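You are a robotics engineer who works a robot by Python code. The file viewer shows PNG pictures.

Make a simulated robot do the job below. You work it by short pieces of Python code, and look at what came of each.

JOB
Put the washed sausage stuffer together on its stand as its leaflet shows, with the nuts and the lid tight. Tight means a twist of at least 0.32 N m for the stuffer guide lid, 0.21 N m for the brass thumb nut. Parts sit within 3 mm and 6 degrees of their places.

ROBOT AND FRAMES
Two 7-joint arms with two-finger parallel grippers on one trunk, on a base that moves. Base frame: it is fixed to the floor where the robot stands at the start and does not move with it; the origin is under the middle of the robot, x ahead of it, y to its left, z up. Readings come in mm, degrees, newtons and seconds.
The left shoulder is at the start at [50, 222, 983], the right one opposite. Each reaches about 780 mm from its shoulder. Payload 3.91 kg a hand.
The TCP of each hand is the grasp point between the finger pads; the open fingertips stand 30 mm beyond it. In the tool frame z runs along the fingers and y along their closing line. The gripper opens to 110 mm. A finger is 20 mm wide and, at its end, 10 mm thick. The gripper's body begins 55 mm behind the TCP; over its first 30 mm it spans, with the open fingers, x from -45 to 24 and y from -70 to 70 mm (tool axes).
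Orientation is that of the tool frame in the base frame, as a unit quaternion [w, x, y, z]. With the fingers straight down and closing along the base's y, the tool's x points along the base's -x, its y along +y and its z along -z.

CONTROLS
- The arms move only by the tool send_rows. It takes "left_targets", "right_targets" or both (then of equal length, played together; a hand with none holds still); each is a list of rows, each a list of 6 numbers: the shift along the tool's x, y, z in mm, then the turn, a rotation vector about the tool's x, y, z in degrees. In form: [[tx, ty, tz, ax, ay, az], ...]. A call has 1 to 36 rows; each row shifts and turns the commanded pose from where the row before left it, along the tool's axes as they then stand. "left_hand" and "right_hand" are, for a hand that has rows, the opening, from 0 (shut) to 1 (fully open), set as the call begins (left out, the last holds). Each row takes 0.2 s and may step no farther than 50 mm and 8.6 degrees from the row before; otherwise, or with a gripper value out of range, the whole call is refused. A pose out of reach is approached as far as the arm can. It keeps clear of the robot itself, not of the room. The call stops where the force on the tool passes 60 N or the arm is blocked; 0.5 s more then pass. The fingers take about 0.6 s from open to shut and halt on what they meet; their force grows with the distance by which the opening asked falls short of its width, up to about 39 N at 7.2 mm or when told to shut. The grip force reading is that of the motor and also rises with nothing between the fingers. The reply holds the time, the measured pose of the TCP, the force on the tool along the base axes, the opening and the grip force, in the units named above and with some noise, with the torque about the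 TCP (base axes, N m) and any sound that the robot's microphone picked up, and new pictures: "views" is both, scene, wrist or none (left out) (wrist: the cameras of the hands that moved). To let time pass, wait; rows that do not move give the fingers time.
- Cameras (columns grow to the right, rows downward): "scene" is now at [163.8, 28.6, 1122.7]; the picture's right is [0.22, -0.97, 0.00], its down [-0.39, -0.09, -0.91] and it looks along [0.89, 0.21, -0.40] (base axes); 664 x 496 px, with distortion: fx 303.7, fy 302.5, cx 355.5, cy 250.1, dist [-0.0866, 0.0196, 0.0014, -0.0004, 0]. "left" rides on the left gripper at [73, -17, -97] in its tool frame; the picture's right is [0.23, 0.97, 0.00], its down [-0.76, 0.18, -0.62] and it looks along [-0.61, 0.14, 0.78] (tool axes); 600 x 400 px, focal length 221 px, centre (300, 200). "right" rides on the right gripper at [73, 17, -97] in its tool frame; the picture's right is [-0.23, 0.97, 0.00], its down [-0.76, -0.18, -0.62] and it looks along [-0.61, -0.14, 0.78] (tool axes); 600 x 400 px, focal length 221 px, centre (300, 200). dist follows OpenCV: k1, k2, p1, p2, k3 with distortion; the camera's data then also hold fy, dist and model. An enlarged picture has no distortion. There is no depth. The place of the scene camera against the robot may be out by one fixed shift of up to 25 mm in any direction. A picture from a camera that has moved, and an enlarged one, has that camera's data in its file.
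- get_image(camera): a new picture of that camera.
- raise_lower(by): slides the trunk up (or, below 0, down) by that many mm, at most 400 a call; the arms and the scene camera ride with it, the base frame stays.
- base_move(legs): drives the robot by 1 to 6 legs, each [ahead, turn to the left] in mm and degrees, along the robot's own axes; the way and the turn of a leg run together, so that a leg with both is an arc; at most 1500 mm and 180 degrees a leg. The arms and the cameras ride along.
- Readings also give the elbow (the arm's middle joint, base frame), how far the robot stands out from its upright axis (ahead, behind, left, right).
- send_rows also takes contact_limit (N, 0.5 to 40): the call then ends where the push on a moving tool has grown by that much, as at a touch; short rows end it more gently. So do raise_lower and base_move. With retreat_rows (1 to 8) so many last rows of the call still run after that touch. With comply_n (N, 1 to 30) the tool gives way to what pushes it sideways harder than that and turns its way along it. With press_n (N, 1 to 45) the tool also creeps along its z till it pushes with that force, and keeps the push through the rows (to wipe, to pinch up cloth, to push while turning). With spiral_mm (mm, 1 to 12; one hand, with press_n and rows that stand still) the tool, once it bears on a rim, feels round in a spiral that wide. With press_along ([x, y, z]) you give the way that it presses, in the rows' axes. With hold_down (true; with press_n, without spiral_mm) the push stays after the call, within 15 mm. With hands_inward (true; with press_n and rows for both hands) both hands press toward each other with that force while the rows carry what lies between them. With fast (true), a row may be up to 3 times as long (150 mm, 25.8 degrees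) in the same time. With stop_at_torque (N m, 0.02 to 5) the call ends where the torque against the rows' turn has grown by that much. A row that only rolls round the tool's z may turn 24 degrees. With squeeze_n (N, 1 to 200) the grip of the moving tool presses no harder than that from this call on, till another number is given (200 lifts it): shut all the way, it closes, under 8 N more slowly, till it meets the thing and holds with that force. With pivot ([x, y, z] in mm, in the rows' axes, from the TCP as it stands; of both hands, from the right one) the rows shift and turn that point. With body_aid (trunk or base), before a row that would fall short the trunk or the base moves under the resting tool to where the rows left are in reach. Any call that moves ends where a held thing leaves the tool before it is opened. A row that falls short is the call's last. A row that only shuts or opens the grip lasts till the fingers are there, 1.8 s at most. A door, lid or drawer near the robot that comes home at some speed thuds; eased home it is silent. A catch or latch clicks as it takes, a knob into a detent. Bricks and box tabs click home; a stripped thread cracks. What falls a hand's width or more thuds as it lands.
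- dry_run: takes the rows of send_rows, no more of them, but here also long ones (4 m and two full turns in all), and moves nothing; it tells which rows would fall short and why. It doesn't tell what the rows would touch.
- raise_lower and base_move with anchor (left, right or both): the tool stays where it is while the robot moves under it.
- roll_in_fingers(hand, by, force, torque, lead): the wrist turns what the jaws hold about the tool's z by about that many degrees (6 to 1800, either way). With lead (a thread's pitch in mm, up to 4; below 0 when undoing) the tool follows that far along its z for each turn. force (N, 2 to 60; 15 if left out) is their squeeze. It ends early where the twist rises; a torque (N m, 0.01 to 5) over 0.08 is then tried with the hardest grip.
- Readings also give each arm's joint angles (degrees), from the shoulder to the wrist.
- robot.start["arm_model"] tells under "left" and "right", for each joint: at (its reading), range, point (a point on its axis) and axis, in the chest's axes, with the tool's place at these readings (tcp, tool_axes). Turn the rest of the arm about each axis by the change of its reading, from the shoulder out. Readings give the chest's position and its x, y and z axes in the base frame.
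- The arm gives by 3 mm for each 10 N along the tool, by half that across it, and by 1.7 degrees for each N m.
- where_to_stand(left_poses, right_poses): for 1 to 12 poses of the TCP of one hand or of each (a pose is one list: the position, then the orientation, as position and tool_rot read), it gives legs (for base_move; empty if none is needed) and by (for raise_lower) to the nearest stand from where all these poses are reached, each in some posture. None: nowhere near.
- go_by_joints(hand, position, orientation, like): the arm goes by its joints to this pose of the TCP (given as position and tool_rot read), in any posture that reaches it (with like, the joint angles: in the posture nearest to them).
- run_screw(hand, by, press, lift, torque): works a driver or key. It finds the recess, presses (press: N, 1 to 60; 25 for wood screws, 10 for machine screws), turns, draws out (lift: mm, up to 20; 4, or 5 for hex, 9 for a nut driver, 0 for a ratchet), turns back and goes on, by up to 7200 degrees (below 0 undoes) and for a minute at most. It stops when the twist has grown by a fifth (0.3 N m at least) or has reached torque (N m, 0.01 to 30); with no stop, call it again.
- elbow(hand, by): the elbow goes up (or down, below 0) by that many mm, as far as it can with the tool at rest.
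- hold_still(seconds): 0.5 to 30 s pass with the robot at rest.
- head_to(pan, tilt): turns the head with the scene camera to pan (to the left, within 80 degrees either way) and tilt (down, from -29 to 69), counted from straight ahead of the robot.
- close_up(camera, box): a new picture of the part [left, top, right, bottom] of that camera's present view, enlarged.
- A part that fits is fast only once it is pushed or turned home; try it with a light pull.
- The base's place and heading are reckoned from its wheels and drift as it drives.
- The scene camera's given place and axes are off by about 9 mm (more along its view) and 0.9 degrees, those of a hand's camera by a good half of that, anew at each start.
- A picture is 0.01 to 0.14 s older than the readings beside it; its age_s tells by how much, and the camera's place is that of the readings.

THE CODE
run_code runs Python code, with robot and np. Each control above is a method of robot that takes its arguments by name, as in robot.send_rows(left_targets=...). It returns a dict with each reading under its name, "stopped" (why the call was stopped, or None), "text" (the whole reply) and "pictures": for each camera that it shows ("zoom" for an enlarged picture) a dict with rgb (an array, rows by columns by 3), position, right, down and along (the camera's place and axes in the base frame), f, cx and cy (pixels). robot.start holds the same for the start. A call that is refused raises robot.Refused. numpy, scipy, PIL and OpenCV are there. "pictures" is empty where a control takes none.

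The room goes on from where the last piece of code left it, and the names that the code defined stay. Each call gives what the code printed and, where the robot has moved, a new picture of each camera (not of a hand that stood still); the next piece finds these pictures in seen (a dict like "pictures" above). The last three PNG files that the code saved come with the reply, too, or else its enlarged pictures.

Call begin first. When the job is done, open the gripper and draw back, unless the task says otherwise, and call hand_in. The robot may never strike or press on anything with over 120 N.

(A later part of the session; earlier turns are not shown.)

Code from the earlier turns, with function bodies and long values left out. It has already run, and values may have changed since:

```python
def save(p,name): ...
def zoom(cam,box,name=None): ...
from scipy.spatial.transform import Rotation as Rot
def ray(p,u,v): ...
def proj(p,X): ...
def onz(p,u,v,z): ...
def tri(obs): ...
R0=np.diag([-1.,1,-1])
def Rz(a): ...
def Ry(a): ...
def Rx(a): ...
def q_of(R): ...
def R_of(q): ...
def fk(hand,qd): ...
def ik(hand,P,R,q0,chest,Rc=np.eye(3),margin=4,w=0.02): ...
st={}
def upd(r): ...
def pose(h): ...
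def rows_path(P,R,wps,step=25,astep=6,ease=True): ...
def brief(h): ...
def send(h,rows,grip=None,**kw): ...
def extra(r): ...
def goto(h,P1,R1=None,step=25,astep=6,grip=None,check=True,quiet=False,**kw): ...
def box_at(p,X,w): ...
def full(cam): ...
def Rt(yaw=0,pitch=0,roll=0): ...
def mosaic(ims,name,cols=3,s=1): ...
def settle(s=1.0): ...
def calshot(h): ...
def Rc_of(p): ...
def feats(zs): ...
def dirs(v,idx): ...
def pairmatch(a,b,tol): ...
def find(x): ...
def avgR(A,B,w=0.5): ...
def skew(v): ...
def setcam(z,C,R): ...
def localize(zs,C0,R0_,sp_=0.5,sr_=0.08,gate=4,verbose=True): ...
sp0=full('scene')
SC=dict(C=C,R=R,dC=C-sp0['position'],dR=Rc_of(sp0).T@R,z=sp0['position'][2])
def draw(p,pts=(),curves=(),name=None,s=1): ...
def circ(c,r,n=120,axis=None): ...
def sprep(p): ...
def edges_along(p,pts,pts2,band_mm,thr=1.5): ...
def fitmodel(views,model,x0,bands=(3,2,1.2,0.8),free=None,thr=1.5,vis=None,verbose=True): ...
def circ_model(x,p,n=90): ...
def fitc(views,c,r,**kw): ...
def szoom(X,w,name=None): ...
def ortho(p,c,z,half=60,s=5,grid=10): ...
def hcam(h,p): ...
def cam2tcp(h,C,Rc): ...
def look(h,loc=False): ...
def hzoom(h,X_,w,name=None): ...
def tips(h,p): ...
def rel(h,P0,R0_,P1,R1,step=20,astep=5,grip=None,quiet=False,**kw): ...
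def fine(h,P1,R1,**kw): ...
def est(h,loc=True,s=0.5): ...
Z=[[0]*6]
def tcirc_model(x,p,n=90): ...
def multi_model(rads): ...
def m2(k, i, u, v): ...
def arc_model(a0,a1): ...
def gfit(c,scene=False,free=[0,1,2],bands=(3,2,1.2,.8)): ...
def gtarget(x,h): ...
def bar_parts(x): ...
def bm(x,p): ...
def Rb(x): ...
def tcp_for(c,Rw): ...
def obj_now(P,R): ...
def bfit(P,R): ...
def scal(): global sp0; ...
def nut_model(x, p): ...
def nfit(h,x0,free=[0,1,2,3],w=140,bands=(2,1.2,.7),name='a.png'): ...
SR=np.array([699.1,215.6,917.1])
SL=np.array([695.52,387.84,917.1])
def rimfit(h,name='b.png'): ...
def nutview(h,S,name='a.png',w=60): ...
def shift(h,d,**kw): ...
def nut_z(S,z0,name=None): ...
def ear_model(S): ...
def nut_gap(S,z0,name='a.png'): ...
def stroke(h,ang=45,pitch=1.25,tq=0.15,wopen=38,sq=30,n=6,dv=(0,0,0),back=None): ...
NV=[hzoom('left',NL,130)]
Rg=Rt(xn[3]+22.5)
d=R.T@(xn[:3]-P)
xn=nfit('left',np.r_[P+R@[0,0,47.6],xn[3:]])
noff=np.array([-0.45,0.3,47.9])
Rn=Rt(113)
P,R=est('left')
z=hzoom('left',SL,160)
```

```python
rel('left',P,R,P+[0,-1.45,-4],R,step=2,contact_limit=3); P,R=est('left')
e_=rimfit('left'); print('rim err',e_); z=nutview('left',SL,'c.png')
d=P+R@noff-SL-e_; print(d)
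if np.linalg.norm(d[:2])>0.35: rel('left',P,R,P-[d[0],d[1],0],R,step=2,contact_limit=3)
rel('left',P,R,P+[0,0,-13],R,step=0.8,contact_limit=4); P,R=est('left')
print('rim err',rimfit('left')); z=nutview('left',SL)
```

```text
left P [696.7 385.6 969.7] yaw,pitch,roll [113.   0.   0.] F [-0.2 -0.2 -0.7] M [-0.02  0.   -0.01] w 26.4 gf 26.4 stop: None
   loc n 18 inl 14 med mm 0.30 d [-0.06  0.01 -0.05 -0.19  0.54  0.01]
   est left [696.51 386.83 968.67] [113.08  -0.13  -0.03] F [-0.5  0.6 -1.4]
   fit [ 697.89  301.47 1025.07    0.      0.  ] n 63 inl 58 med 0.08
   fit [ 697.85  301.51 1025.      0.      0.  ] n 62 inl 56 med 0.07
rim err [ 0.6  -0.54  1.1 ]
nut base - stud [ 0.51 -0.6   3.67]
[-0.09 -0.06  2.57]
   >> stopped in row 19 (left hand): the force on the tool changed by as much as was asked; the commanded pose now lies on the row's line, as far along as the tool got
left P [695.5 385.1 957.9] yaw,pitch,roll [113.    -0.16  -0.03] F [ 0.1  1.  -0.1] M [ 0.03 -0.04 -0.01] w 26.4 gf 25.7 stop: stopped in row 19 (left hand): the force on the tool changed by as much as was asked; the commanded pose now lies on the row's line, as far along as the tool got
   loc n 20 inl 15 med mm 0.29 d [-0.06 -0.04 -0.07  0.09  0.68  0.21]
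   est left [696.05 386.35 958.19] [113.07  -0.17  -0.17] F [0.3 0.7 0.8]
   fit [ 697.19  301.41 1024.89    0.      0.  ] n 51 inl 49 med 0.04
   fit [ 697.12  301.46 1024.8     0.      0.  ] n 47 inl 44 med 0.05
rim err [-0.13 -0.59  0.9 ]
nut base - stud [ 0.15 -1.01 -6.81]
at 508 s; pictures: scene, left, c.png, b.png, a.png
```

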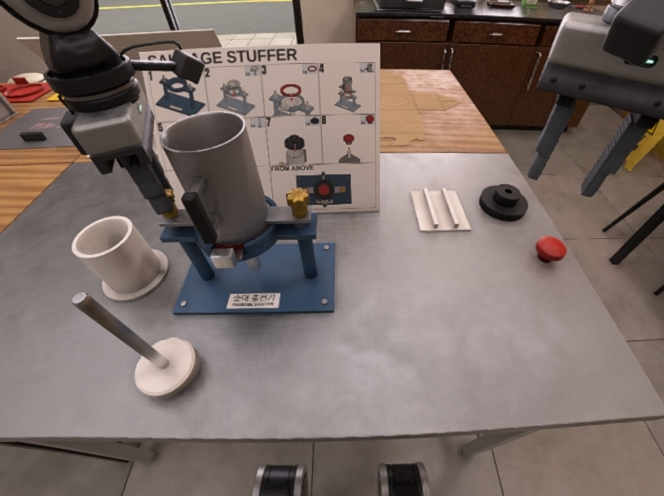

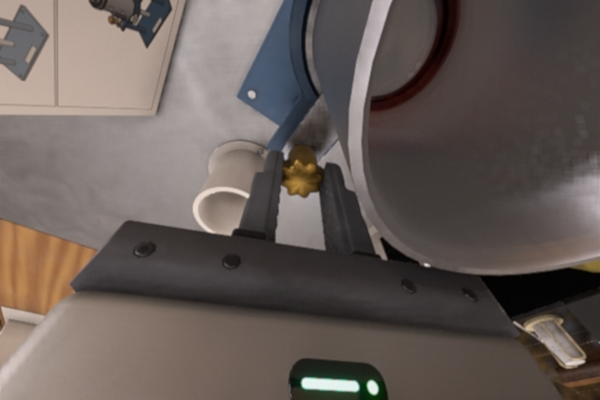

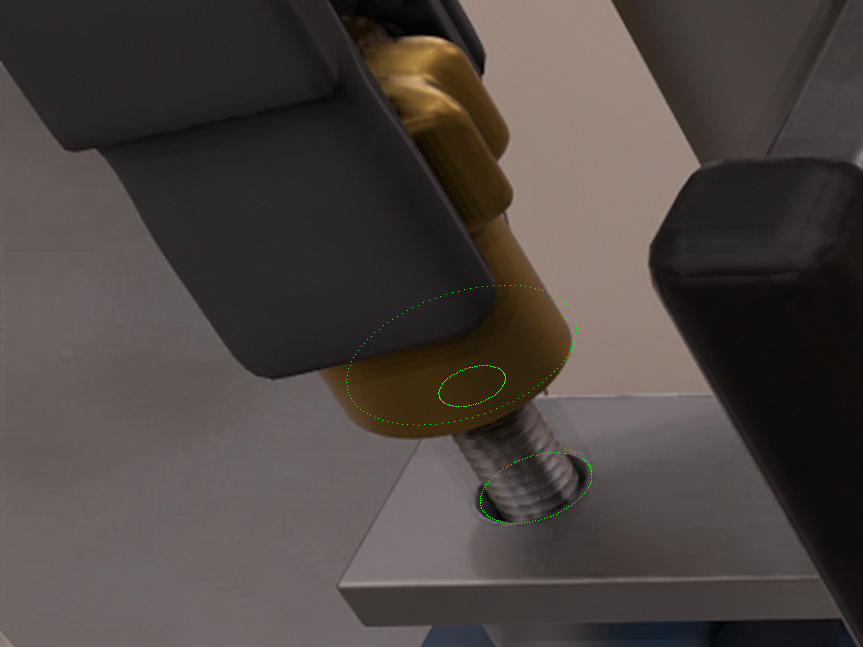

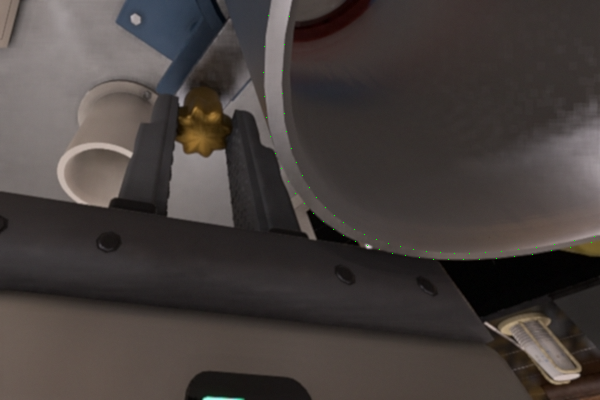

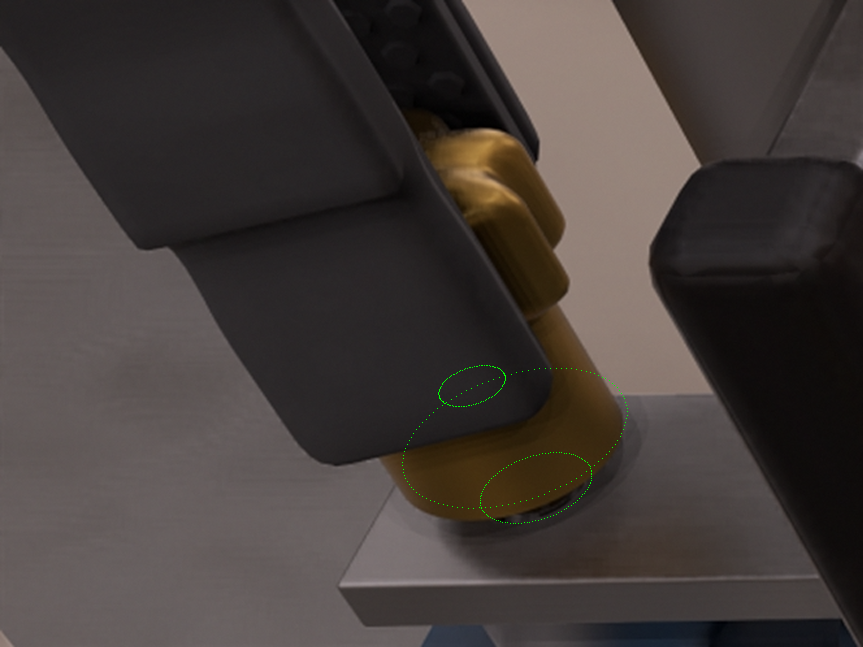

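```python
r=send('left',Z*5,press_n=4); brief('left')
r=send('left',[[0,0,0,0,0,4.5]]*10+Z*2,press_n=4,stop_at_torque=0.15); brief('left')
shift('left',[0,0,2.2]); brief('left'); shift('left',[0,0,-1.0]); brief('left')
kL=1; dv=np.zeros(3)
def run_strokes(h,n,tq=0.13):
    global kL,dv
    for i in range(n):
        r,F0,F1=stroke(h,dv=dv,tq=tq); kL+=1; gap=max(0,5.4-0.167*kL)
        dv=(F0+F1)/2*0.06; dv[2]=np.clip(0.35*(903.6+gap+49-pose(h)[0][2]),-0.8,0.8)
        if r['stopped']: return True
    return False
done=run_strokes('left',14); scal(); szoom([*SL[:2],915],60,'a.png')
```

```text
left P [695.5 385.1 957.9] yaw,pitch,roll [113.    -0.16  -0.03] F [-1.   2.9  3. ] M [ 0.06  0.02 -0.04] w 26.4 gf 25.5 stop: None
left P [695.1 387.3 958. ] yaw,pitch,roll [67.82 -0.16  0.03] F [-2.5  3.2  3.4] M [-0.01 -0.02  0.03] w 26.4 gf 26.0 stop: None
left P [695.1 387.3 958. ] yaw,pitch,roll [67.98 -0.25 -0.03] F [-2.7  3.5 -0.7] M [-0.03  0.   -0.01] w 26.4 gf 26.0 stop: None
left P [695.1 387.3 958. ] yaw,pitch,roll [67.98 -0.25 -0.03] F [-2.7  3.1  0.7] M [ 0.   -0.02  0.  ] w 26.4 gf 25.9 stop: None
w 26.3 F0 [4.1 0.  0.1] F1 [-3.5 -0.5  0.7] M [-0.05 -0.12  0.03] P [695.4 384.6 957.8] yaw 67.7 
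w 26.5 F0 [0.7 0.  0.2] F1 [-4.1  0.7  0.8] M [-0.05 -0.05  0.04] P [696.4 384.7 956.9] yaw 67.7 
w 26.1 F0 [ 3.   0.  -1.1] F1 [-3.   0.4  0.1] M [ 0.   -0.04  0.02] P [695.4 385.5 957.9] yaw 67.6 
w 25.9 F0 [ 3.6 -0.3 -0.5] F1 [-0.4  0.6  0.6] M [0.   0.01 0.01] P [695.1 385.4 957.1] yaw 67.8 
w 26.2 F0 [ 3.2  0.  -0.7] F1 [-3.6  0.1  0.4] M [-0.02 -0.07 -0.02] P [695.6 385.6 957.8] yaw 67.8 
w 26.1 F0 [-0.4 -0.1  0.4] F1 [-2.2  0.9 -0.4] M [ 0.   -0.04  0.05] P [696.7 385.9 958. ] yaw 68.0 
w 26.1 F0 [ 3.1 -0.1 -0.6] F1 [-0.2  0.9 -0.9] M [-0.05  0.01 -0.02] P [695.3 385.3 956.5] yaw 67.8 
w 26.1 F0 [-0.4  0.4  0.4] F1 [-4.1  0.5 -0.3] M [-0.01 -0.04  0.06] P [696.1 385.6 956.5] yaw 67.7 
w 26.4 F0 [0.  3.4 1.3] F1 [-2.7  2.9  0.9] M [-0.03 -0.04  0.04] P [695.3 386.6 956.1] yaw 68.4 
w 26.1 F0 [ 0.1 -0.1  0.7] F1 [-0.4 -0.5  0.3] M [ 0.   -0.01  0.06] P [696.  386.  957.8] yaw 67.8 
w 26.3 F0 [-0.6 -0.5  0.9] F1 [-0.9  0.4 -3.5] M [-0.02 -0.03  0.03] P [696.3 386.8 956.1] yaw 68.0 
w 26.0 F0 [-0.2  0.3  0.8] F1 [ 2.3  0.8 -0.5] M [0.03 0.1  0.03] P [696.5 385.  956.8] yaw 67.8 
w 26.1 F0 [ 0.5 -1.1  1.1] F1 [ 0.3  2.  -0.7] M [ 0.01  0.01 -0.01] P [695.6 387.1 956.7] yaw 68.0 
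w 26.5 F0 [ 3.2  0.4 -0.1] F1 [ 1.  -2.2  0. ] M [0.01 0.01 0.01] P [696.1 387.3 956.4] yaw 67.6 
   loc n 216 inl 184 med mm 0.23 d [-0.02  0.02  0.01  0.09 -0.02 -0.69]
   scene at [ 401.88  147.42 1173.97] given [ 399.1  169.1 1169. ]
at 589 s; pictures: scene, left, a.png
```

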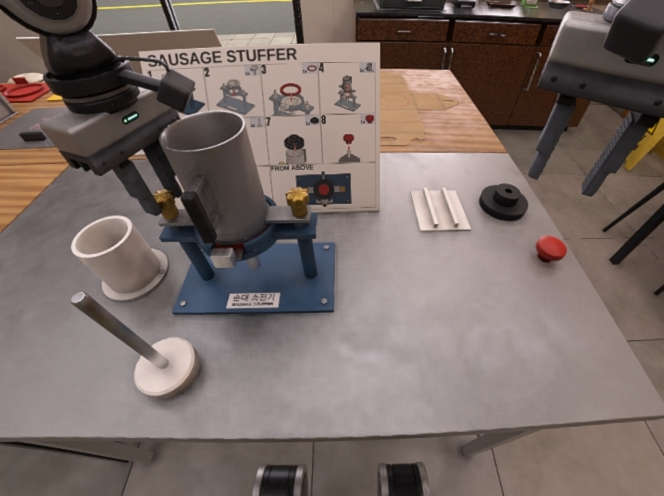

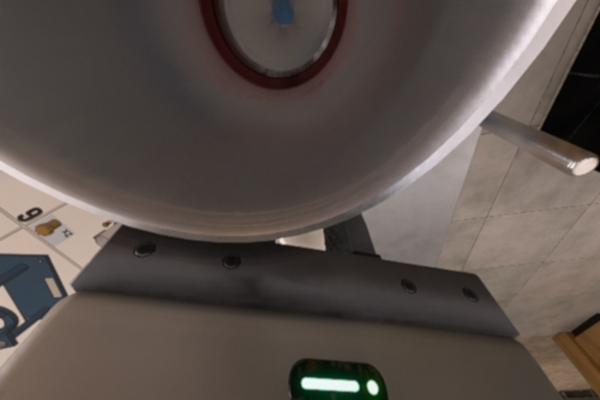

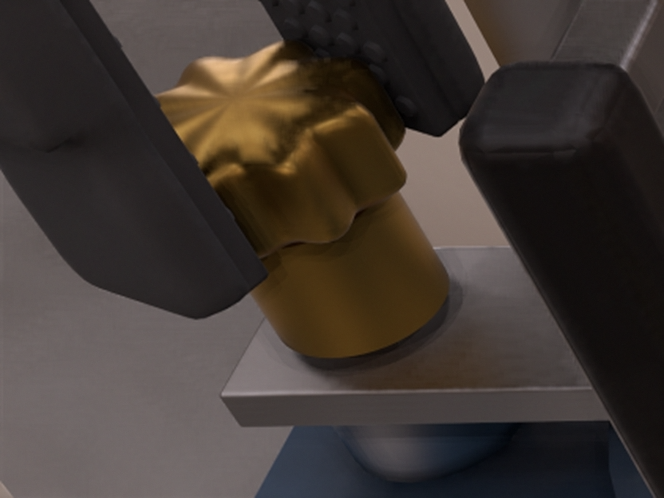

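```python
done=run_strokes('left',22); print(done,kL); scal(); szoom([*SL[:2],915],60,'a.png')
```

```text
w 26.0 F0 [-0.2  0.2 -0.1] F1 [-0.4  2.6 -1. ] M [0.05 0.02 0.04] P [696.6 386.2 955. ] yaw 67.6 
w 26.5 F0 [2.4 0.  0.7] F1 [-2.8 -0.2  0.4] M [ 0.02 -0.01  0.09] P [695.1 385.7 956.6] yaw 68.1 
w 26.3 F0 [ 3.3  0.2 -0.1] F1 [ 0.  -0.1  1.8] M [0.01 0.02 0.07] P [695.  385.9 955.8] yaw 67.7 
w 26.4 F0 [-0.3  0.8 -0.4] F1 [-3.1 -0.8  0.9] M [-0.01 -0.04  0.  ] P [695.3 387.2 954.7] yaw 67.7 
w 26.1 F0 [0.5 0.4 0.1] F1 [-4.4 -2.8  0.4] M [-0.04 -0.03  0.05] P [695.7 386.  955.7] yaw 67.6 
w 26.2 F0 [ 0.4 -0.2  0.8] F1 [-0.6  0.8 -0.3] M [ 0.01  0.04 -0.05] P [694.9 386.3 953.4] yaw 67.8 
w 26.0 F0 [2.  2.9 0.6] F1 [-2.5  3.1 -2.4] M [-0.04 -0.06 -0.04] P [695.7 385.7 954.5] yaw 67.7 
w 26.3 F0 [-0.5  0.1  0.7] F1 [-0.5  0.7  0.4] M [-0.05  0.02 -0.02] P [695.3 386.3 954.8] yaw 68.0 
w 26.3 F0 [-0.2  0.   0.3] F1 [ 0.  -0.5 -0.2] M [-0.01  0.   -0.01] P [696.  385.9 954.4] yaw 68.0 
w 26.4 F0 [ 3.4 -0.2  0.2] F1 [-1.1 -2.   0.3] M [ 0.01 -0.09  0.02] P [695.1 386.  954.6] yaw 67.6 
w 26.1 F0 [ 3.8 -0.7 -0.9] F1 [-0.9 -1.4  0.1] M [-0.01 -0.04 -0.02] P [695.  386.1 953.8] yaw 67.7 
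w 26.2 F0 [ 0.1 -0.1  0.5] F1 [-2.   2.1 -0.6] M [ 0.   -0.08  0.06] P [694.8 387.1 953.4] yaw 67.8 
w 26.1 F0 [ 3.   1.  -0.4] F1 [-0.1 -3.2 -0.6] M [0.01 0.   0.06] P [696.3 385.3 955.4] yaw 67.7 
w 26.1 F0 [ 0.   0.4 -1. ] F1 [-2.4 -0.1  0.5] M [-0.02 -0.11  0.  ] P [696.  386.4 953.5] yaw 67.7 
w 26.0 F0 [ 2.8  0.1 -0.6] F1 [-0.4  0.3  0.4] M [0.   0.03 0.02] P [695.5 386.1 953.3] yaw 67.8 
w 26.2 F0 [ 3.9  0.3 -0.2] F1 [-2.5  2.9  3.8] M [-0.01 -0.06  0.02] P [695.  385.9 953.7] yaw 67.7 
w 26.2 F0 [-0.1  0.7 -0.5] F1 [-3.5  0.1  0.7] M [ 0.   -0.02  0.12] P [696.2 386.3 952.6] yaw 68.0 
w 26.0 F0 [ 0.  -0.5 -0.1] F1 [0.  0.2 0. ] M [ 0.01  0.11 -0.11] P [697.6 386.5 953.1] yaw 106.0 stopped in row 3 (left hand): the torque grew by the amount asked; the commanded pose is now the measured one
   >> stopped in row 3 (left hand): the torque grew by the amount asked; the commanded pose is now the measured one
True 33
   loc n 198 inl 166 med mm 0.24 d [ 0.07  0.01  0.02 -0.4   0.31  0.43]
   scene at [ 401.48  147.73 1174.4 ] given [ 399.1  169.3 1170. ]
at 685 s; pictures: scene, left, a.png
```

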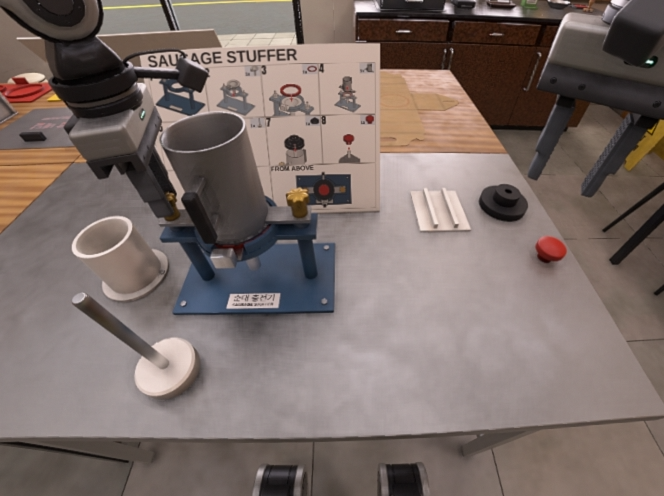

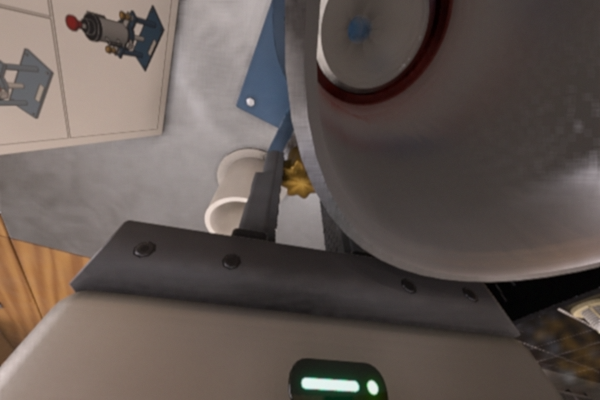

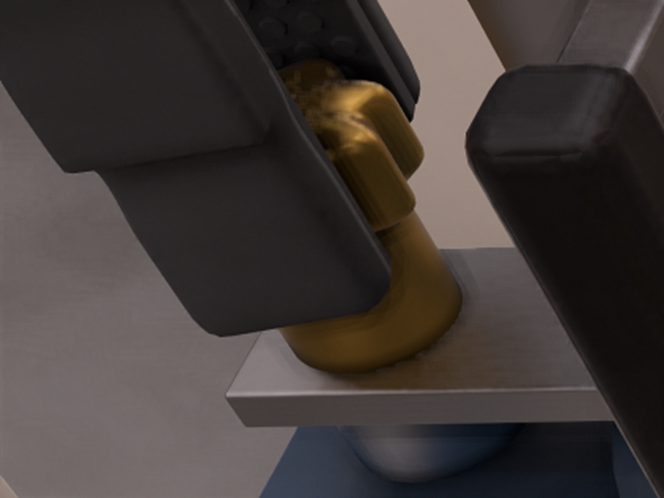

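```python
def yaw_of(h): return Rot.from_matrix(pose(h)[1]@R0.T).as_euler('ZYX',degrees=True)[0]
def mz(h,n=3):
    v=[]
    for i in range(n): settle(0.5); v.append(st[h+'_moment'][2])
    return float(np.mean(v))
def tighten(h,target,maxang,step=2.0,pitch=1.25):
    tot=0
    while tot<maxang-1e-6:
        r=send(h,[[0,0,pitch*step/720,0,0,step/2]]*2+Z); tot+=step
        for l in r['text'].split('\n'):
            if not l.startswith(('time_s','left_','right_','trunk','robot x','stands','chest','head')) and 'joints allow' not in l: print('   >>',l)
        m0=st[h+'_moment'][2]; m=mz(h,2)
        print('tot %.1f yaw %.1f Mz %.2f %.3f'%(tot,yaw_of(h),m0,m),'F',np.array(st[h+'_ft_force']),'w',st[h+'_grip_width'])
        if m>=target or r['stopped']: return True
    return False
send('left',Z*3,grip=0,squeeze_n=200); brief('left')
tighten('left',0.29,34)
```

```text
left P [697.6 386.5 953.1] yaw,pitch,roll [106.26  -0.11   0.23] F [ 1.3  0.9 -0.1] M [ 0.   -0.01  0.  ] w 25.9 gf 38.4 stop: None
tot 2.0 yaw 104.4 Mz 0.16 0.120 F [0.  2.7 0.2] w 25.9
tot 4.0 yaw 102.4 Mz 0.17 0.115 F [ 0.  -0.3 -0.5] w 25.9
tot 6.0 yaw 100.5 Mz 0.22 0.095 F [-0.3  0.7 -0.5] w 25.9
tot 8.0 yaw 98.6 Mz 0.15 0.115 F [-0.2  0.6  0.2] w 25.9
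tot 10.0 yaw 96.5 Mz 0.24 0.200 F [ 0.7 -0.3  0.6] w 25.9
tot 12.0 yaw 94.6 Mz 0.17 0.100 F [-0.2  0.5  0.2] w 25.9
tot 14.0 yaw 92.8 Mz 0.20 0.165 F [ 0.6 -0.1 -0.2] w 25.9
tot 16.0 yaw 90.5 Mz 0.20 0.130 F [-0.7 -0.7  0.5] w 25.9
tot 18.0 yaw 88.5 Mz 0.26 0.165 F [-1.  -0.2 -0.5] w 26.0
tot 20.0 yaw 86.8 Mz 0.27 0.230 F [-0.5 -0.3  0.5] w 26.0
tot 22.0 yaw 84.6 Mz 0.28 0.230 F [-0.3  0.4 -0.2] w 26.0
tot 24.0 yaw 82.5 Mz 0.32 0.210 F [-0.4 -0.1 -0.4] w 26.0
tot 26.0 yaw 80.5 Mz 0.27 0.225 F [-4.1  0.2  0.2] w 26.0
tot 28.0 yaw 78.6 Mz 0.24 0.220 F [-2.4  0.3  0.6] w 26.0
tot 30.0 yaw 76.6 Mz 0.35 0.215 F [-3.7 -0.7 -1. ] w 26.0
tot 32.0 yaw 74.6 Mz 0.33 0.190 F [-2.8  0.9  0.5] w 26.0
tot 34.0 yaw 72.8 Mz 0.35 0.275 F [-3.  -0.8  0.5] w 26.0
at 715 s; pictures: scene, left
```

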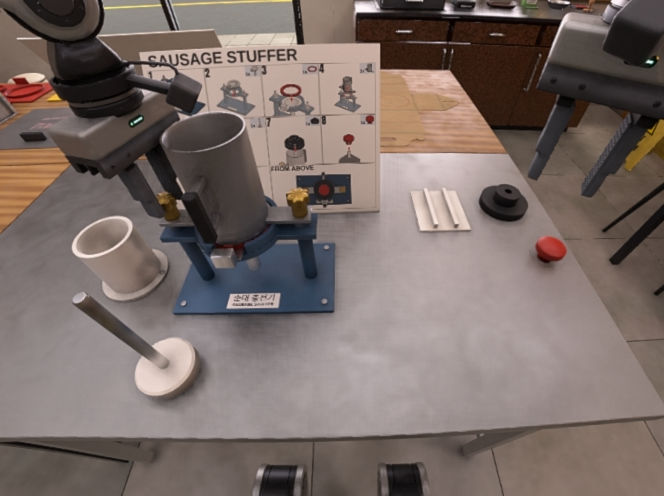

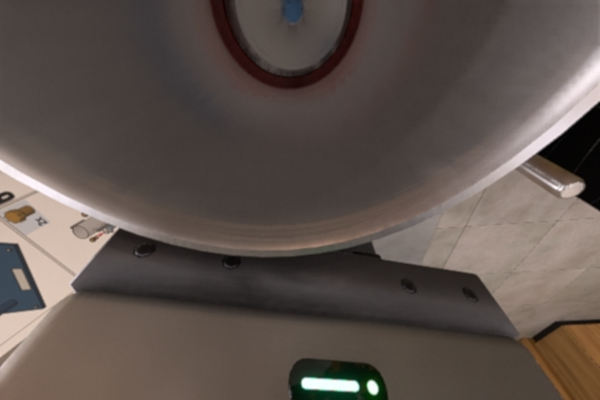

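```python
tighten('left',0.33,5,step=2.5)
send('left',Z*3,grip=40/110); brief('left')
send('left',[[0,0,0,0,0,-11]]*2,contact_limit=6); P,R=pose('left')
rel('left',P,R,P+[0,0,60],R,step=8,contact_limit=6)
goto('left',[680,500,1040],Rt(70)); goto('left',[620,580,1080],Rt(0))
scal(); szoom([698,302,940],200,'a.png')
```

```text
tot 2.5 yaw 70.4 Mz 0.38 0.265 F [-2.9  1.   0.6] w 26.0
tot 5.0 yaw 67.8 Mz 0.38 0.260 F [-3.1 -0.4  0.2] w 26.0
left P [695.4 386.9 952.6] yaw,pitch,roll [67.41  0.16  0.38] F [ 0.5  0.3 -0.1] M [-0.02  0.02 -0.01] w 40.0 gf 0.1 stop: None
left P [ 696.6  386.6 1012.7] yaw,pitch,roll [89.19  0.16 -0.  ] F [ 0.6  0.  -0.5] M [ 0.01  0.03 -0.05] w 40.0 gf 0.0 stop: None
   >> left joints allow a turn about the tool's z of: [270.0, -80.0]
left P [ 680.2  497.9 1039.4] yaw,pitch,roll [70.05 -0.2   0.28] F [0.1 0.5 0. ] M [ 0.02  0.   -0.01] w 40.0 gf 0.0 stop: None
   >> left joints allow a turn about the tool's z of: [190.0, -150.0]
left P [ 619.5  580.4 1079.3] yaw,pitch,roll [ 0.23  0.   -0.23] F [-0.1  0.3 -0.3] M [0.02 0.01 0.01] w 40.0 gf 0.2 stop: None
   loc n 214 inl 181 med mm 0.22 d [-0.09 -0.04 -0.04  0.54 -0.39  0.85]
   scene at [ 402.02  147.34 1175.25] given [ 399.1  169.4 1170.1]
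at 728 s; pictures: scene, left, a.png
```

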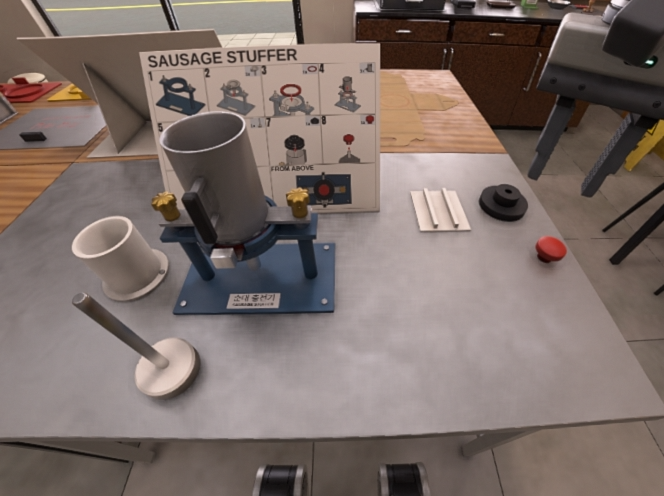

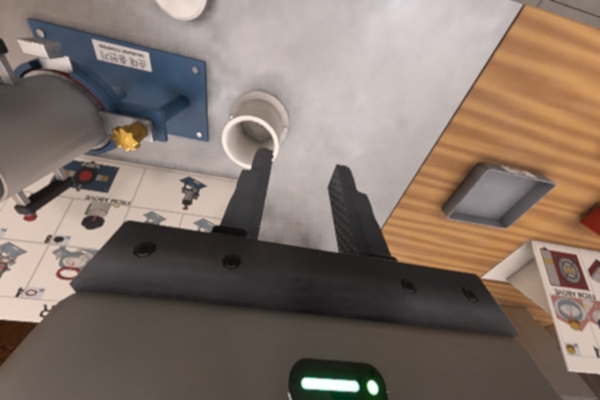

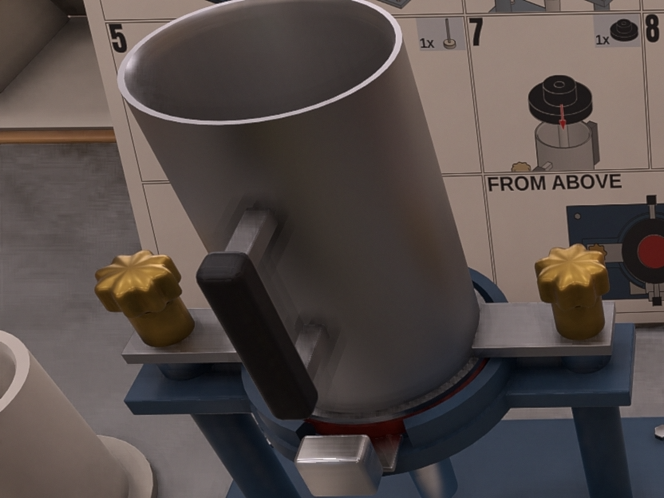

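```python
Rn=Rt(-75.5)
goto('right',[690,100,1020],Rn); goto('right',np.r_[SR[:2],1010],Rn,step=12,contact_limit=6); P,R=est('right')
fine('right',np.r_[SR[:2],975],Rn,step=6,contact_limit=4); P,R=est('right'); e_=rimfit('right'); print(e_)
rel('right',P-e_,R,np.r_[SR[:2]+[0.1,0.4],952.3],Rn,step=3,contact_limit=4); P,R=est('right',False); e_=rimfit('right'); print(P-e_)
send('right',Z*4,grip=0,squeeze_n=15); brief('right')
send('right',Z*3,grip=0,squeeze_n=200); brief('right')
tighten('right',0.30,39,step=3)
```

```text
>> right joints allow a turn about the tool's z of: [230.0, -140.0]
right P [ 689.6  100.  1018.4] yaw,pitch,roll [-75.46  -0.14  -0.18] F [ 0.3 -0.1 -0.3] M [-0.01 -0.02  0.02] w 40.3 gf 0.0 stop: None
   >> right joints allow a turn about the tool's z of: [230.0, -140.0]
right P [ 699.2  215.1 1011.4] yaw,pitch,roll [-75.46  -0.14  -0.18] F [0.2 1.2 0. ] M [ 0.    0.02 -0.01] w 40.3 gf 0.0 stop: None
   loc n 85 inl 64 med mm 0.30 d [-0.04 -0.07  0.01 -0.26 -0.5  -0.13]
   est right [ 698.48  214.98 1011.99] [-75.43  -0.    -0.1 ] F [-0.5 -0.3 -0.6]
right P [699.7 216.6 974.5] yaw,pitch,roll [-75.71  -0.11   0.23] F [ 0.7 -0.4 -0.9] M [-0.01 -0.03 -0.01] w 40.3 gf 0.0 stop: None
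   loc n 52 inl 41 med mm 0.38 d [-0.02  0.   -0.01  0.21 -0.24 -0.29]
   est right [699.24 216.23 974.29] [-75.7   -0.07   0.2 ] F [-0.2 -0.7  0.4]
   fit [ 696.89  302.17 1024.43    0.      0.  ] n 78 inl 77 med 0.06
   fit [ 696.88  302.11 1024.39    0.      0.  ] n 71 inl 71 med 0.06
[-0.37  0.06  0.49]
right P [699.3 217.  955.4] yaw,pitch,roll [-75.62  -0.18   0.14] F [ 0.1  0.  -0.6] M [0.   0.01 0.02] w 40.3 gf 0.1 stop: None
   est right [698.19 216.86 955.69] [-75.69  -0.07   0.19] F [-0.4 -0.6 -0.3]
   fit [ 696.98  303.2  1025.34    0.      0.  ] n 43 inl 37 med 0.07
   fit [ 697.01  302.81 1025.09    0.      0.  ] n 39 inl 28 med 0.08
[698.43 216.1  954.5 ]
right P [699.5 217.  955.6] yaw,pitch,roll [-75.62  -0.11   0.23] F [-0.1  0.4  0.2] M [-0.01  0.01 -0.06] w 26.5 gf 14.7 stop: None
right P [699.5 217.  955.6] yaw,pitch,roll [-75.62  -0.11   0.23] F [-0.5  0.7 -0.9] M [ 0.04  0.06 -0.02] w 26.3 gf 37.7 stop: None
tot 3.0 yaw -77.8 Mz 0.14 0.120 F [-3.1 -0.5 -0.1] w 26.3
tot 6.0 yaw -81.4 Mz 0.10 0.120 F [1.  2.6 1.9] w 26.3
tot 9.0 yaw -84.0 Mz 0.19 0.120 F [1.3 3.1 2.8] w 26.3
tot 12.0 yaw -87.2 Mz 0.21 0.155 F [-2.5  2.9  2.7] w 26.3
tot 15.0 yaw -90.0 Mz 0.22 0.170 F [-2.1  2.9  2.6] w 26.3
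tot 18.0 yaw -93.2 Mz 0.21 0.180 F [0.4 3.  2.4] w 26.3
tot 21.0 yaw -96.1 Mz 0.33 0.190 F [0.4 2.4 2.4] w 26.1
tot 24.0 yaw -99.1 Mz 0.29 0.205 F [-0.4  0.7  2.8] w 26.1
tot 27.0 yaw -102.2 Mz 0.30 0.220 F [-0.1  0.3  1.5] w 26.1
tot 30.0 yaw -105.1 Mz 0.28 0.190 F [-0.6  0.9  2.2] w 26.1
tot 33.0 yaw -108.3 Mz 0.34 0.225 F [-0.1  0.4  2.6] w 26.1
tot 36.0 yaw -111.2 Mz 0.35 0.230 F [-2.8  0.2  3.3] w 26.1
tot 39.0 yaw -114.1 Mz 0.36 0.245 F [-0.3 -0.2  0.6] w 26.1
at 767 s; pictures: scene, right, b.png
```

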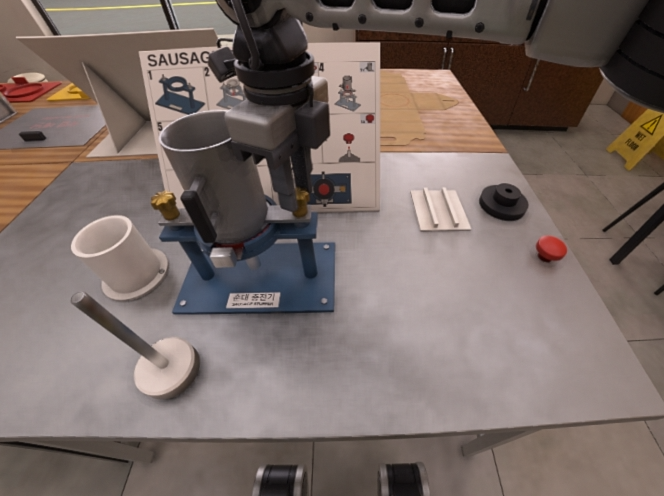

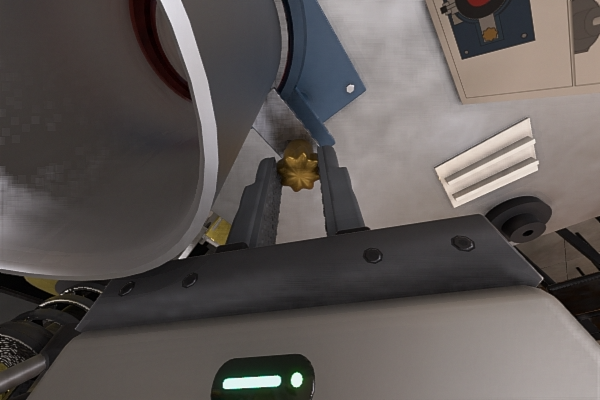

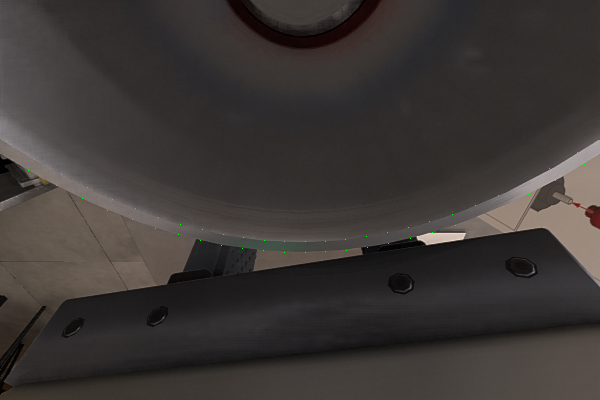

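```python
send('right',Z*3,grip=40/110); send('right',[[0,0,0,0,0,-15]]*3,contact_limit=8)
send('right',Z*4,grip=0,squeeze_n=200); brief('right')
tighten('right',0.30,7.5,step=2.5)
send('right',Z*3,grip=40/110); P,R=pose('right')
rel('right',P,R,P+[0,0,60],R,step=8,contact_limit=6)
goto('right',[680,60,1040],Rt(-70)); goto('right',[640,-60,1040],Rt(-30))
scal(); spc=setcam(sp0,SC['C'],SC['R'])
PL=np.array([535,400,780.])
PV=[szoom([535,400,860],200)]
goto('left',[600,470,1080],Rt(0)); est('left'); PV.append(hzoom('left',[535,400,870],330))
goto('left',[580,460,1060],Rt(-60)); est('left'); PV.append(hzoom('left',[535,400,870],330))
goto('left',[540,400,1060],Rt(-90)); est('left'); PV.append(hzoom('left',[535,400,870],260))
mosaic([p['rgb'] for p in PV],'a.png',2)
```

```text
right P [699.4 215.7 954.3] yaw,pitch,roll [-69.22   0.41  -0.01] F [-1.4 -1.3  0.1] M [-0.02  0.03  0.02] w 26.0 gf 39.1 stop: None
tot 2.5 yaw -71.3 Mz 0.39 0.245 F [-2.8  0.8 -0.2] w 26.0
tot 5.0 yaw -74.1 Mz 0.40 0.245 F [-0.4 -0.4  0.1] w 26.0
tot 7.5 yaw -76.4 Mz 0.38 0.235 F [ 0.1 -0.5 -0.3] w 26.0
right P [ 698.2  216.  1014.7] yaw,pitch,roll [-76.93   0.34  -0.12] F [ 0.1  0.7 -0.3] M [0.03 0.   0.02] w 40.1 gf 0.1 stop: None
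   >> right joints allow a turn about the tool's z of: [240.0, -130.0]
right P [ 682.1   60.6 1037.9] yaw,pitch,roll [-70.21   0.1    0.35] F [-0.8  0.2  0.7] M [ 0.03 -0.02  0.04] w 40.1 gf 0.0 stop: None
   >> right joints allow a turn about the tool's z of: [270.0, -80.0]
right P [ 638.6  -59.9 1043.1] yaw,pitch,roll [-29.77  -0.25  -0.05] F [0.8 0.5 0.1] M [0.01 0.03 0.  ] w 40.1 gf 0.0 stop: None
   loc n 216 inl 181 med mm 0.23 d [ 0.01  0.01  0.01 -0.21  0.03 -0.5 ]
   scene at [ 401.81  147.37 1174.75] given [ 399.   169.3 1169.6]
   >> left joints allow a turn about the tool's z of: [220.0, -150.0]
left P [ 601.1  469.8 1080.3] yaw,pitch,roll [-0.11  0.    0.11] F [-0.4  0.   0.6] M [ 0.   -0.01  0.01] w 40.0 gf 0.1 stop: None
   loc n 117 inl 101 med mm 0.28 d [ 0.04 -0.01  0.02 -0.56  0.07  0.27]
   est left [ 599.71  469.7  1079.51] [-0.21  0.05 -0.01] F [0.7 0.5 0. ]
   >> left joints allow a turn about the tool's z of: [160.0, -210.0]
left P [ 577.8  460.  1060.3] yaw,pitch,roll [-60.    -0.04   0.16] F [-0.5 -0.4  0.4] M [-0.02 -0.05  0.01] w 40.0 gf 0.1 stop: None
   loc n 96 inl 88 med mm 0.24 d [-0.01  0.03 -0.    0.12  0.19 -0.12]
   est left [ 577.38  459.82 1059.09] [-59.84   0.03   0.1 ] F [ 0.   0.  -0.7]
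   >> left joints allow a turn about the tool's z of: [150.0, -220.0]
left P [ 539.8  400.3 1060.1] yaw,pitch,roll [-90.16   0.     0.  ] F [-0.2  0.5 -0.7] M [-0.02 -0.02 -0.03] w 40.0 gf 0.0 stop: None
   loc n 173 inl 129 med mm 0.31 d [-0.04 -0.04 -0.03 -0.2  -0.39 -0.3 ]
   est left [ 539.09  400.39 1059.16] [-90.04  -0.02  -0.11] F [-0.8 -0.6  0.6]
at 791 s; pictures: scene, right, left, a.png
```

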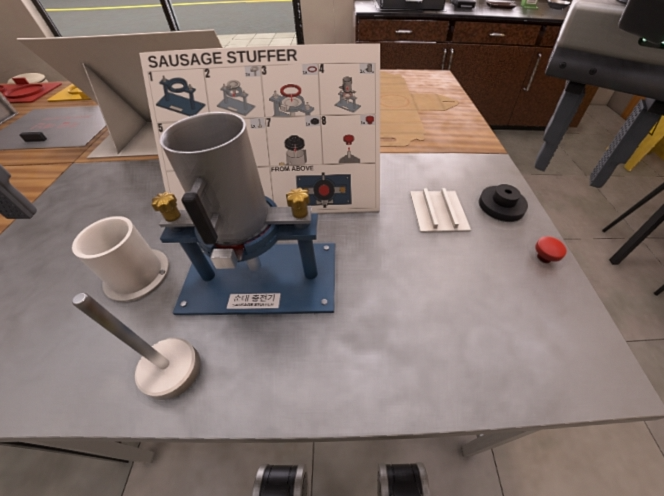

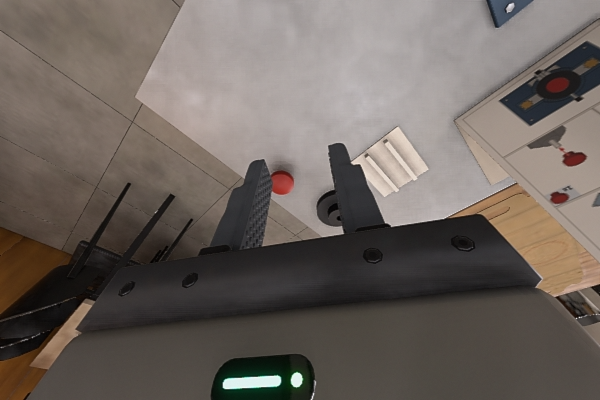

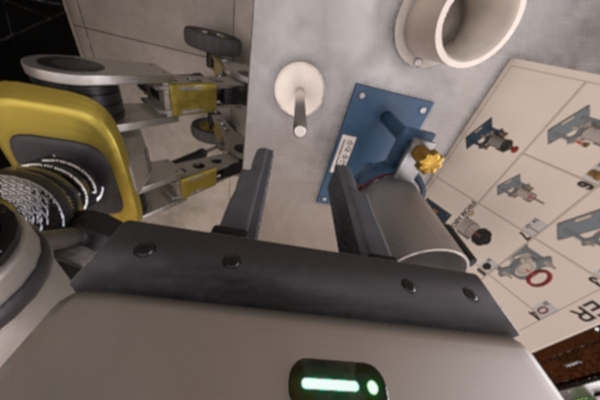

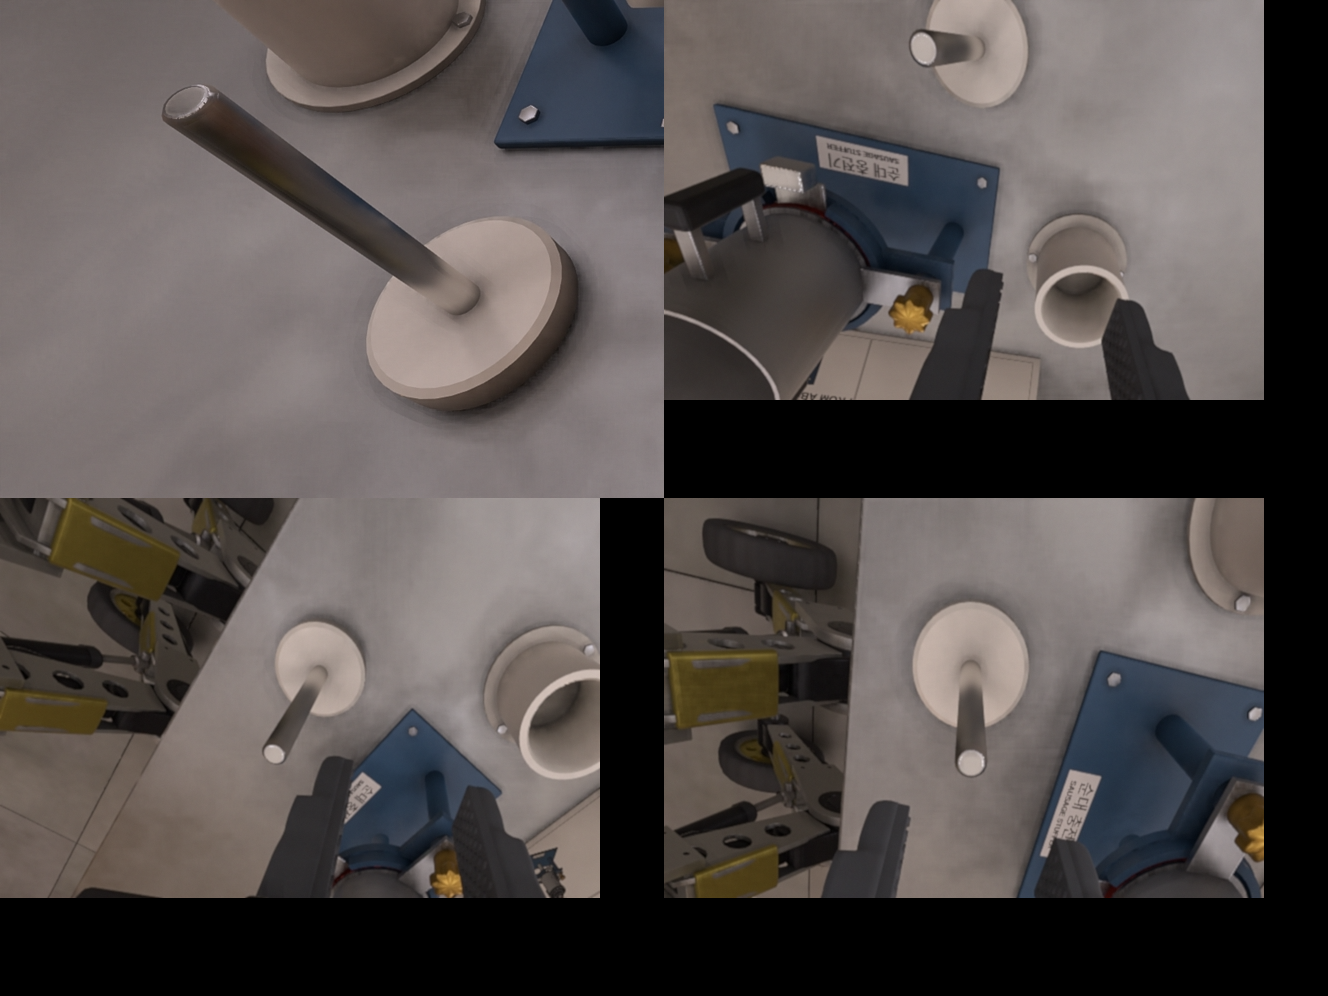

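```python
rt,e_=tri([(PV[0],187,101),(PV[1],923-664,46),(PV[2],274,753-498),(PV[3],971-664,763-498)]); print(rt,e_)
rtop=fitc(PV,rt,5.3,bands=(1.2,.8))
print(tri([(PV[0],460,298),(PV[2],319,675-498),(PV[3],971-664,671-498)]))
pd=fitc(PV[:1],[*rtop[:2],781],36,bands=(3,2,1),free=[2,3])
pd2=fitc(PV[1:],[*rtop[:2],778],39,bands=(3,2,1),free=[0,1,3])
mosaic([draw(p,curves=[circ(x[:3],x[3],60) for x in(rtop,pd,pd2)]) for p in PV],'a.png',2)
```

```text
[539.01 395.75 949.35] [0.41 0.69 0.42 0.29]
   fit [539.39 395.73 949.12   5.56] n 354 inl 340 med 0.08
(array([539.11, 395.75, 787.29]), array([0.31, 0.76, 0.72]))
   fit [539.39 395.73 784.81  36.1 ] n 81 inl 53 med 0.15
   fit [539.34 395.08 778.    39.78] n 213 inl 171 med 0.14
at 791 s; pictures: a.png
```

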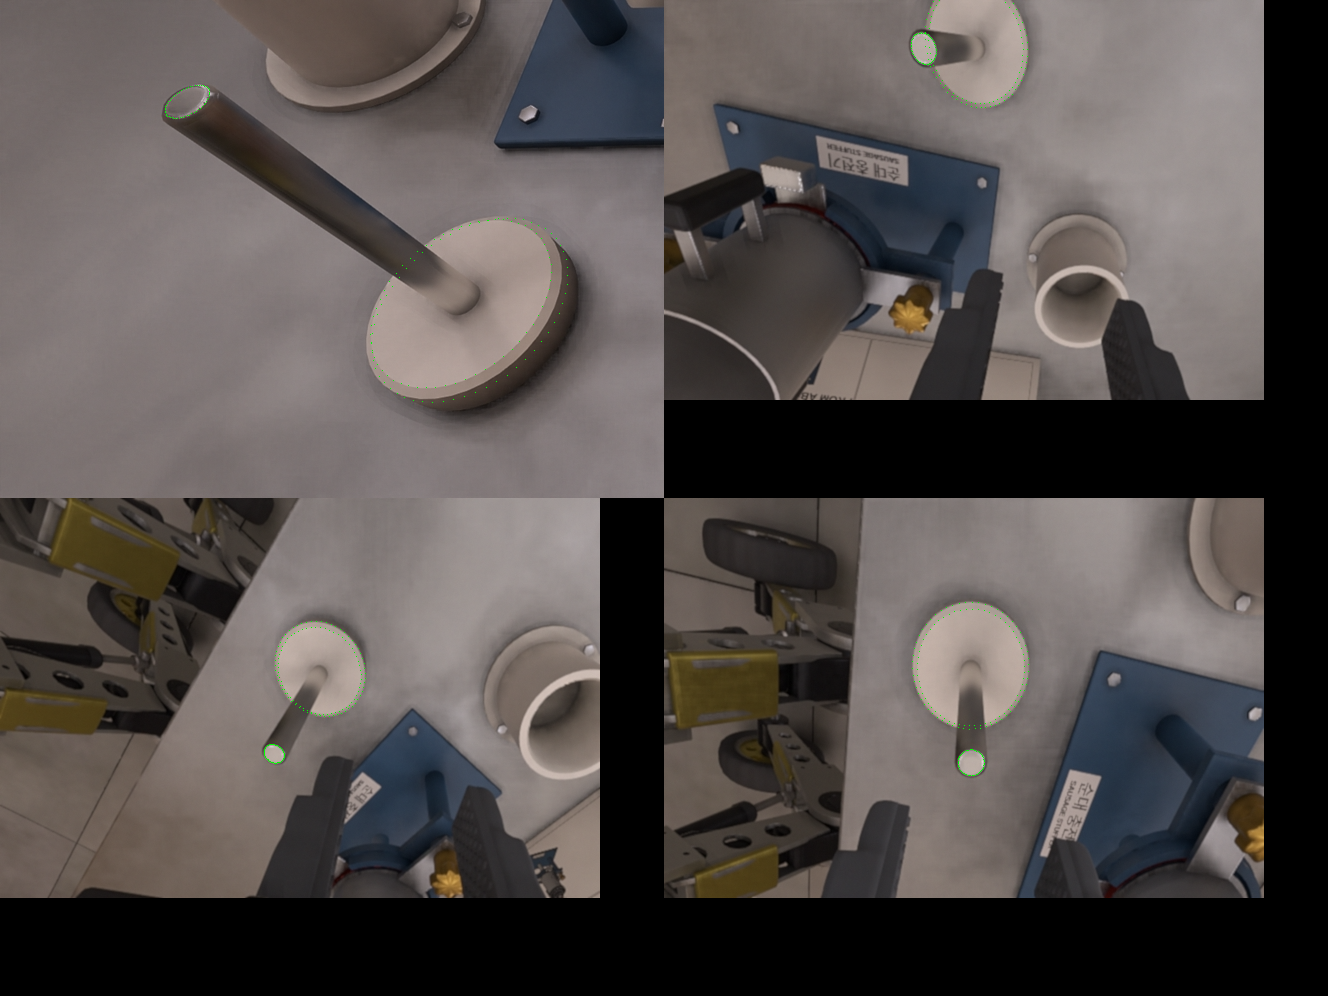

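```python
PT=np.array([539.35,395.7,949.1]); Rg=Rt(-90)
fine('left',PT+[0,0,50],Rg,step=12); P,R=est('left')
z=hzoom('left',PT,120); x=fitc([z],PT,5.56,free=[0,1],bands=(1.5,.8))
fine('left',np.r_[x[:2],PT[2]-8],Rg,step=6,contact_limit=4); P,R=est('left')
z=hzoom('left',PT,160); x=fitc([z],PT,5.56,free=[0,1],bands=(1.5,.8)); print(x[:3]-P)
draw(z,curves=[circ(x[:3],5.56)],name='a.png')
d=x[:3]-P
rel('left',P,R,P+[d[0],d[1],0],R,step=2)
send('left',Z*4,grip=0,squeeze_n=6); brief('left')
send('left',Z*3,grip=0,squeeze_n=200); brief('left')
rel('left',P,R,P+[0,0,30],R,step=5); P,R=est('left',s=1)
```

```text
left P [540.7 395.2 997.9] yaw,pitch,roll [-89.92   0.08  -0.08] F [-0.2 -0.4 -0.4] M [0.01 0.03 0.  ] w 40.0 gf 0.0 stop: None
   loc n 113 inl 82 med mm 0.32 d [-0.03 -0.07 -0.   -0.43 -0.23 -0.15]
   est left [539.97 395.38 998.56] [-90.04  -0.06  -0.08] F [ 0.1  0.2 -0.1]
   fit [539.67 396.1  949.1    5.56] n 86 inl 79 med 0.09
left P [540.3 396.3 942.5] yaw,pitch,roll [-90.     0.08  -0.08] F [0.7 1.6 0.6] M [0.01 0.01 0.  ] w 40.0 gf 0.0 stop: None
   loc n 68 inl 56 med mm 0.28 d [ 0.09 -0.05 -0.04 -0.47  0.35 -0.44]
   est left [540.32 396.86 942.13] [-90.06   0.01  -0.17] F [-0.4 -0.7  0.2]
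   fit [539.8  395.48 949.1    5.56] n 89 inl 56 med 0.14
[-0.51 -1.38  6.97]
left P [540.8 395.5 941.8] yaw,pitch,roll [-89.92   0.08  -0.08] F [-0.3  0.6 -0.5] M [-0.01 -0.01  0.01] w 40.0 gf 0.0 stop: None
left P [540.6 395.3 941.9] yaw,pitch,roll [-90.     0.16   0.  ] F [-1.2  0.5 -0.1] M [-0.04 -0.06 -0.02] w 13.9 gf 4.8 stop: None
left P [541.2 395.3 941.9] yaw,pitch,roll [-90.     0.16   0.  ] F [ 0.5 -0.1  0. ] M [-0.03 -0.03  0.05] w 13.8 gf 39.1 stop: None
left P [541.1 394.5 971. ] yaw,pitch,roll [-90.     0.16   0.  ] F [-0.3  0.1 -2.7] M [ 0.01 -0.01 -0.04] w 13.8 gf 39.2 stop: None
   loc n 136 inl 104 med mm 0.30 d [ 0.   -0.04 -0.01 -0.46  0.17 -0.33]
   est left [539.92 395.45 970.18] [-90.     0.33  -0.17] F [-0.3  0.  -3.4]
at 804 s; pictures: scene, left, a.png
```

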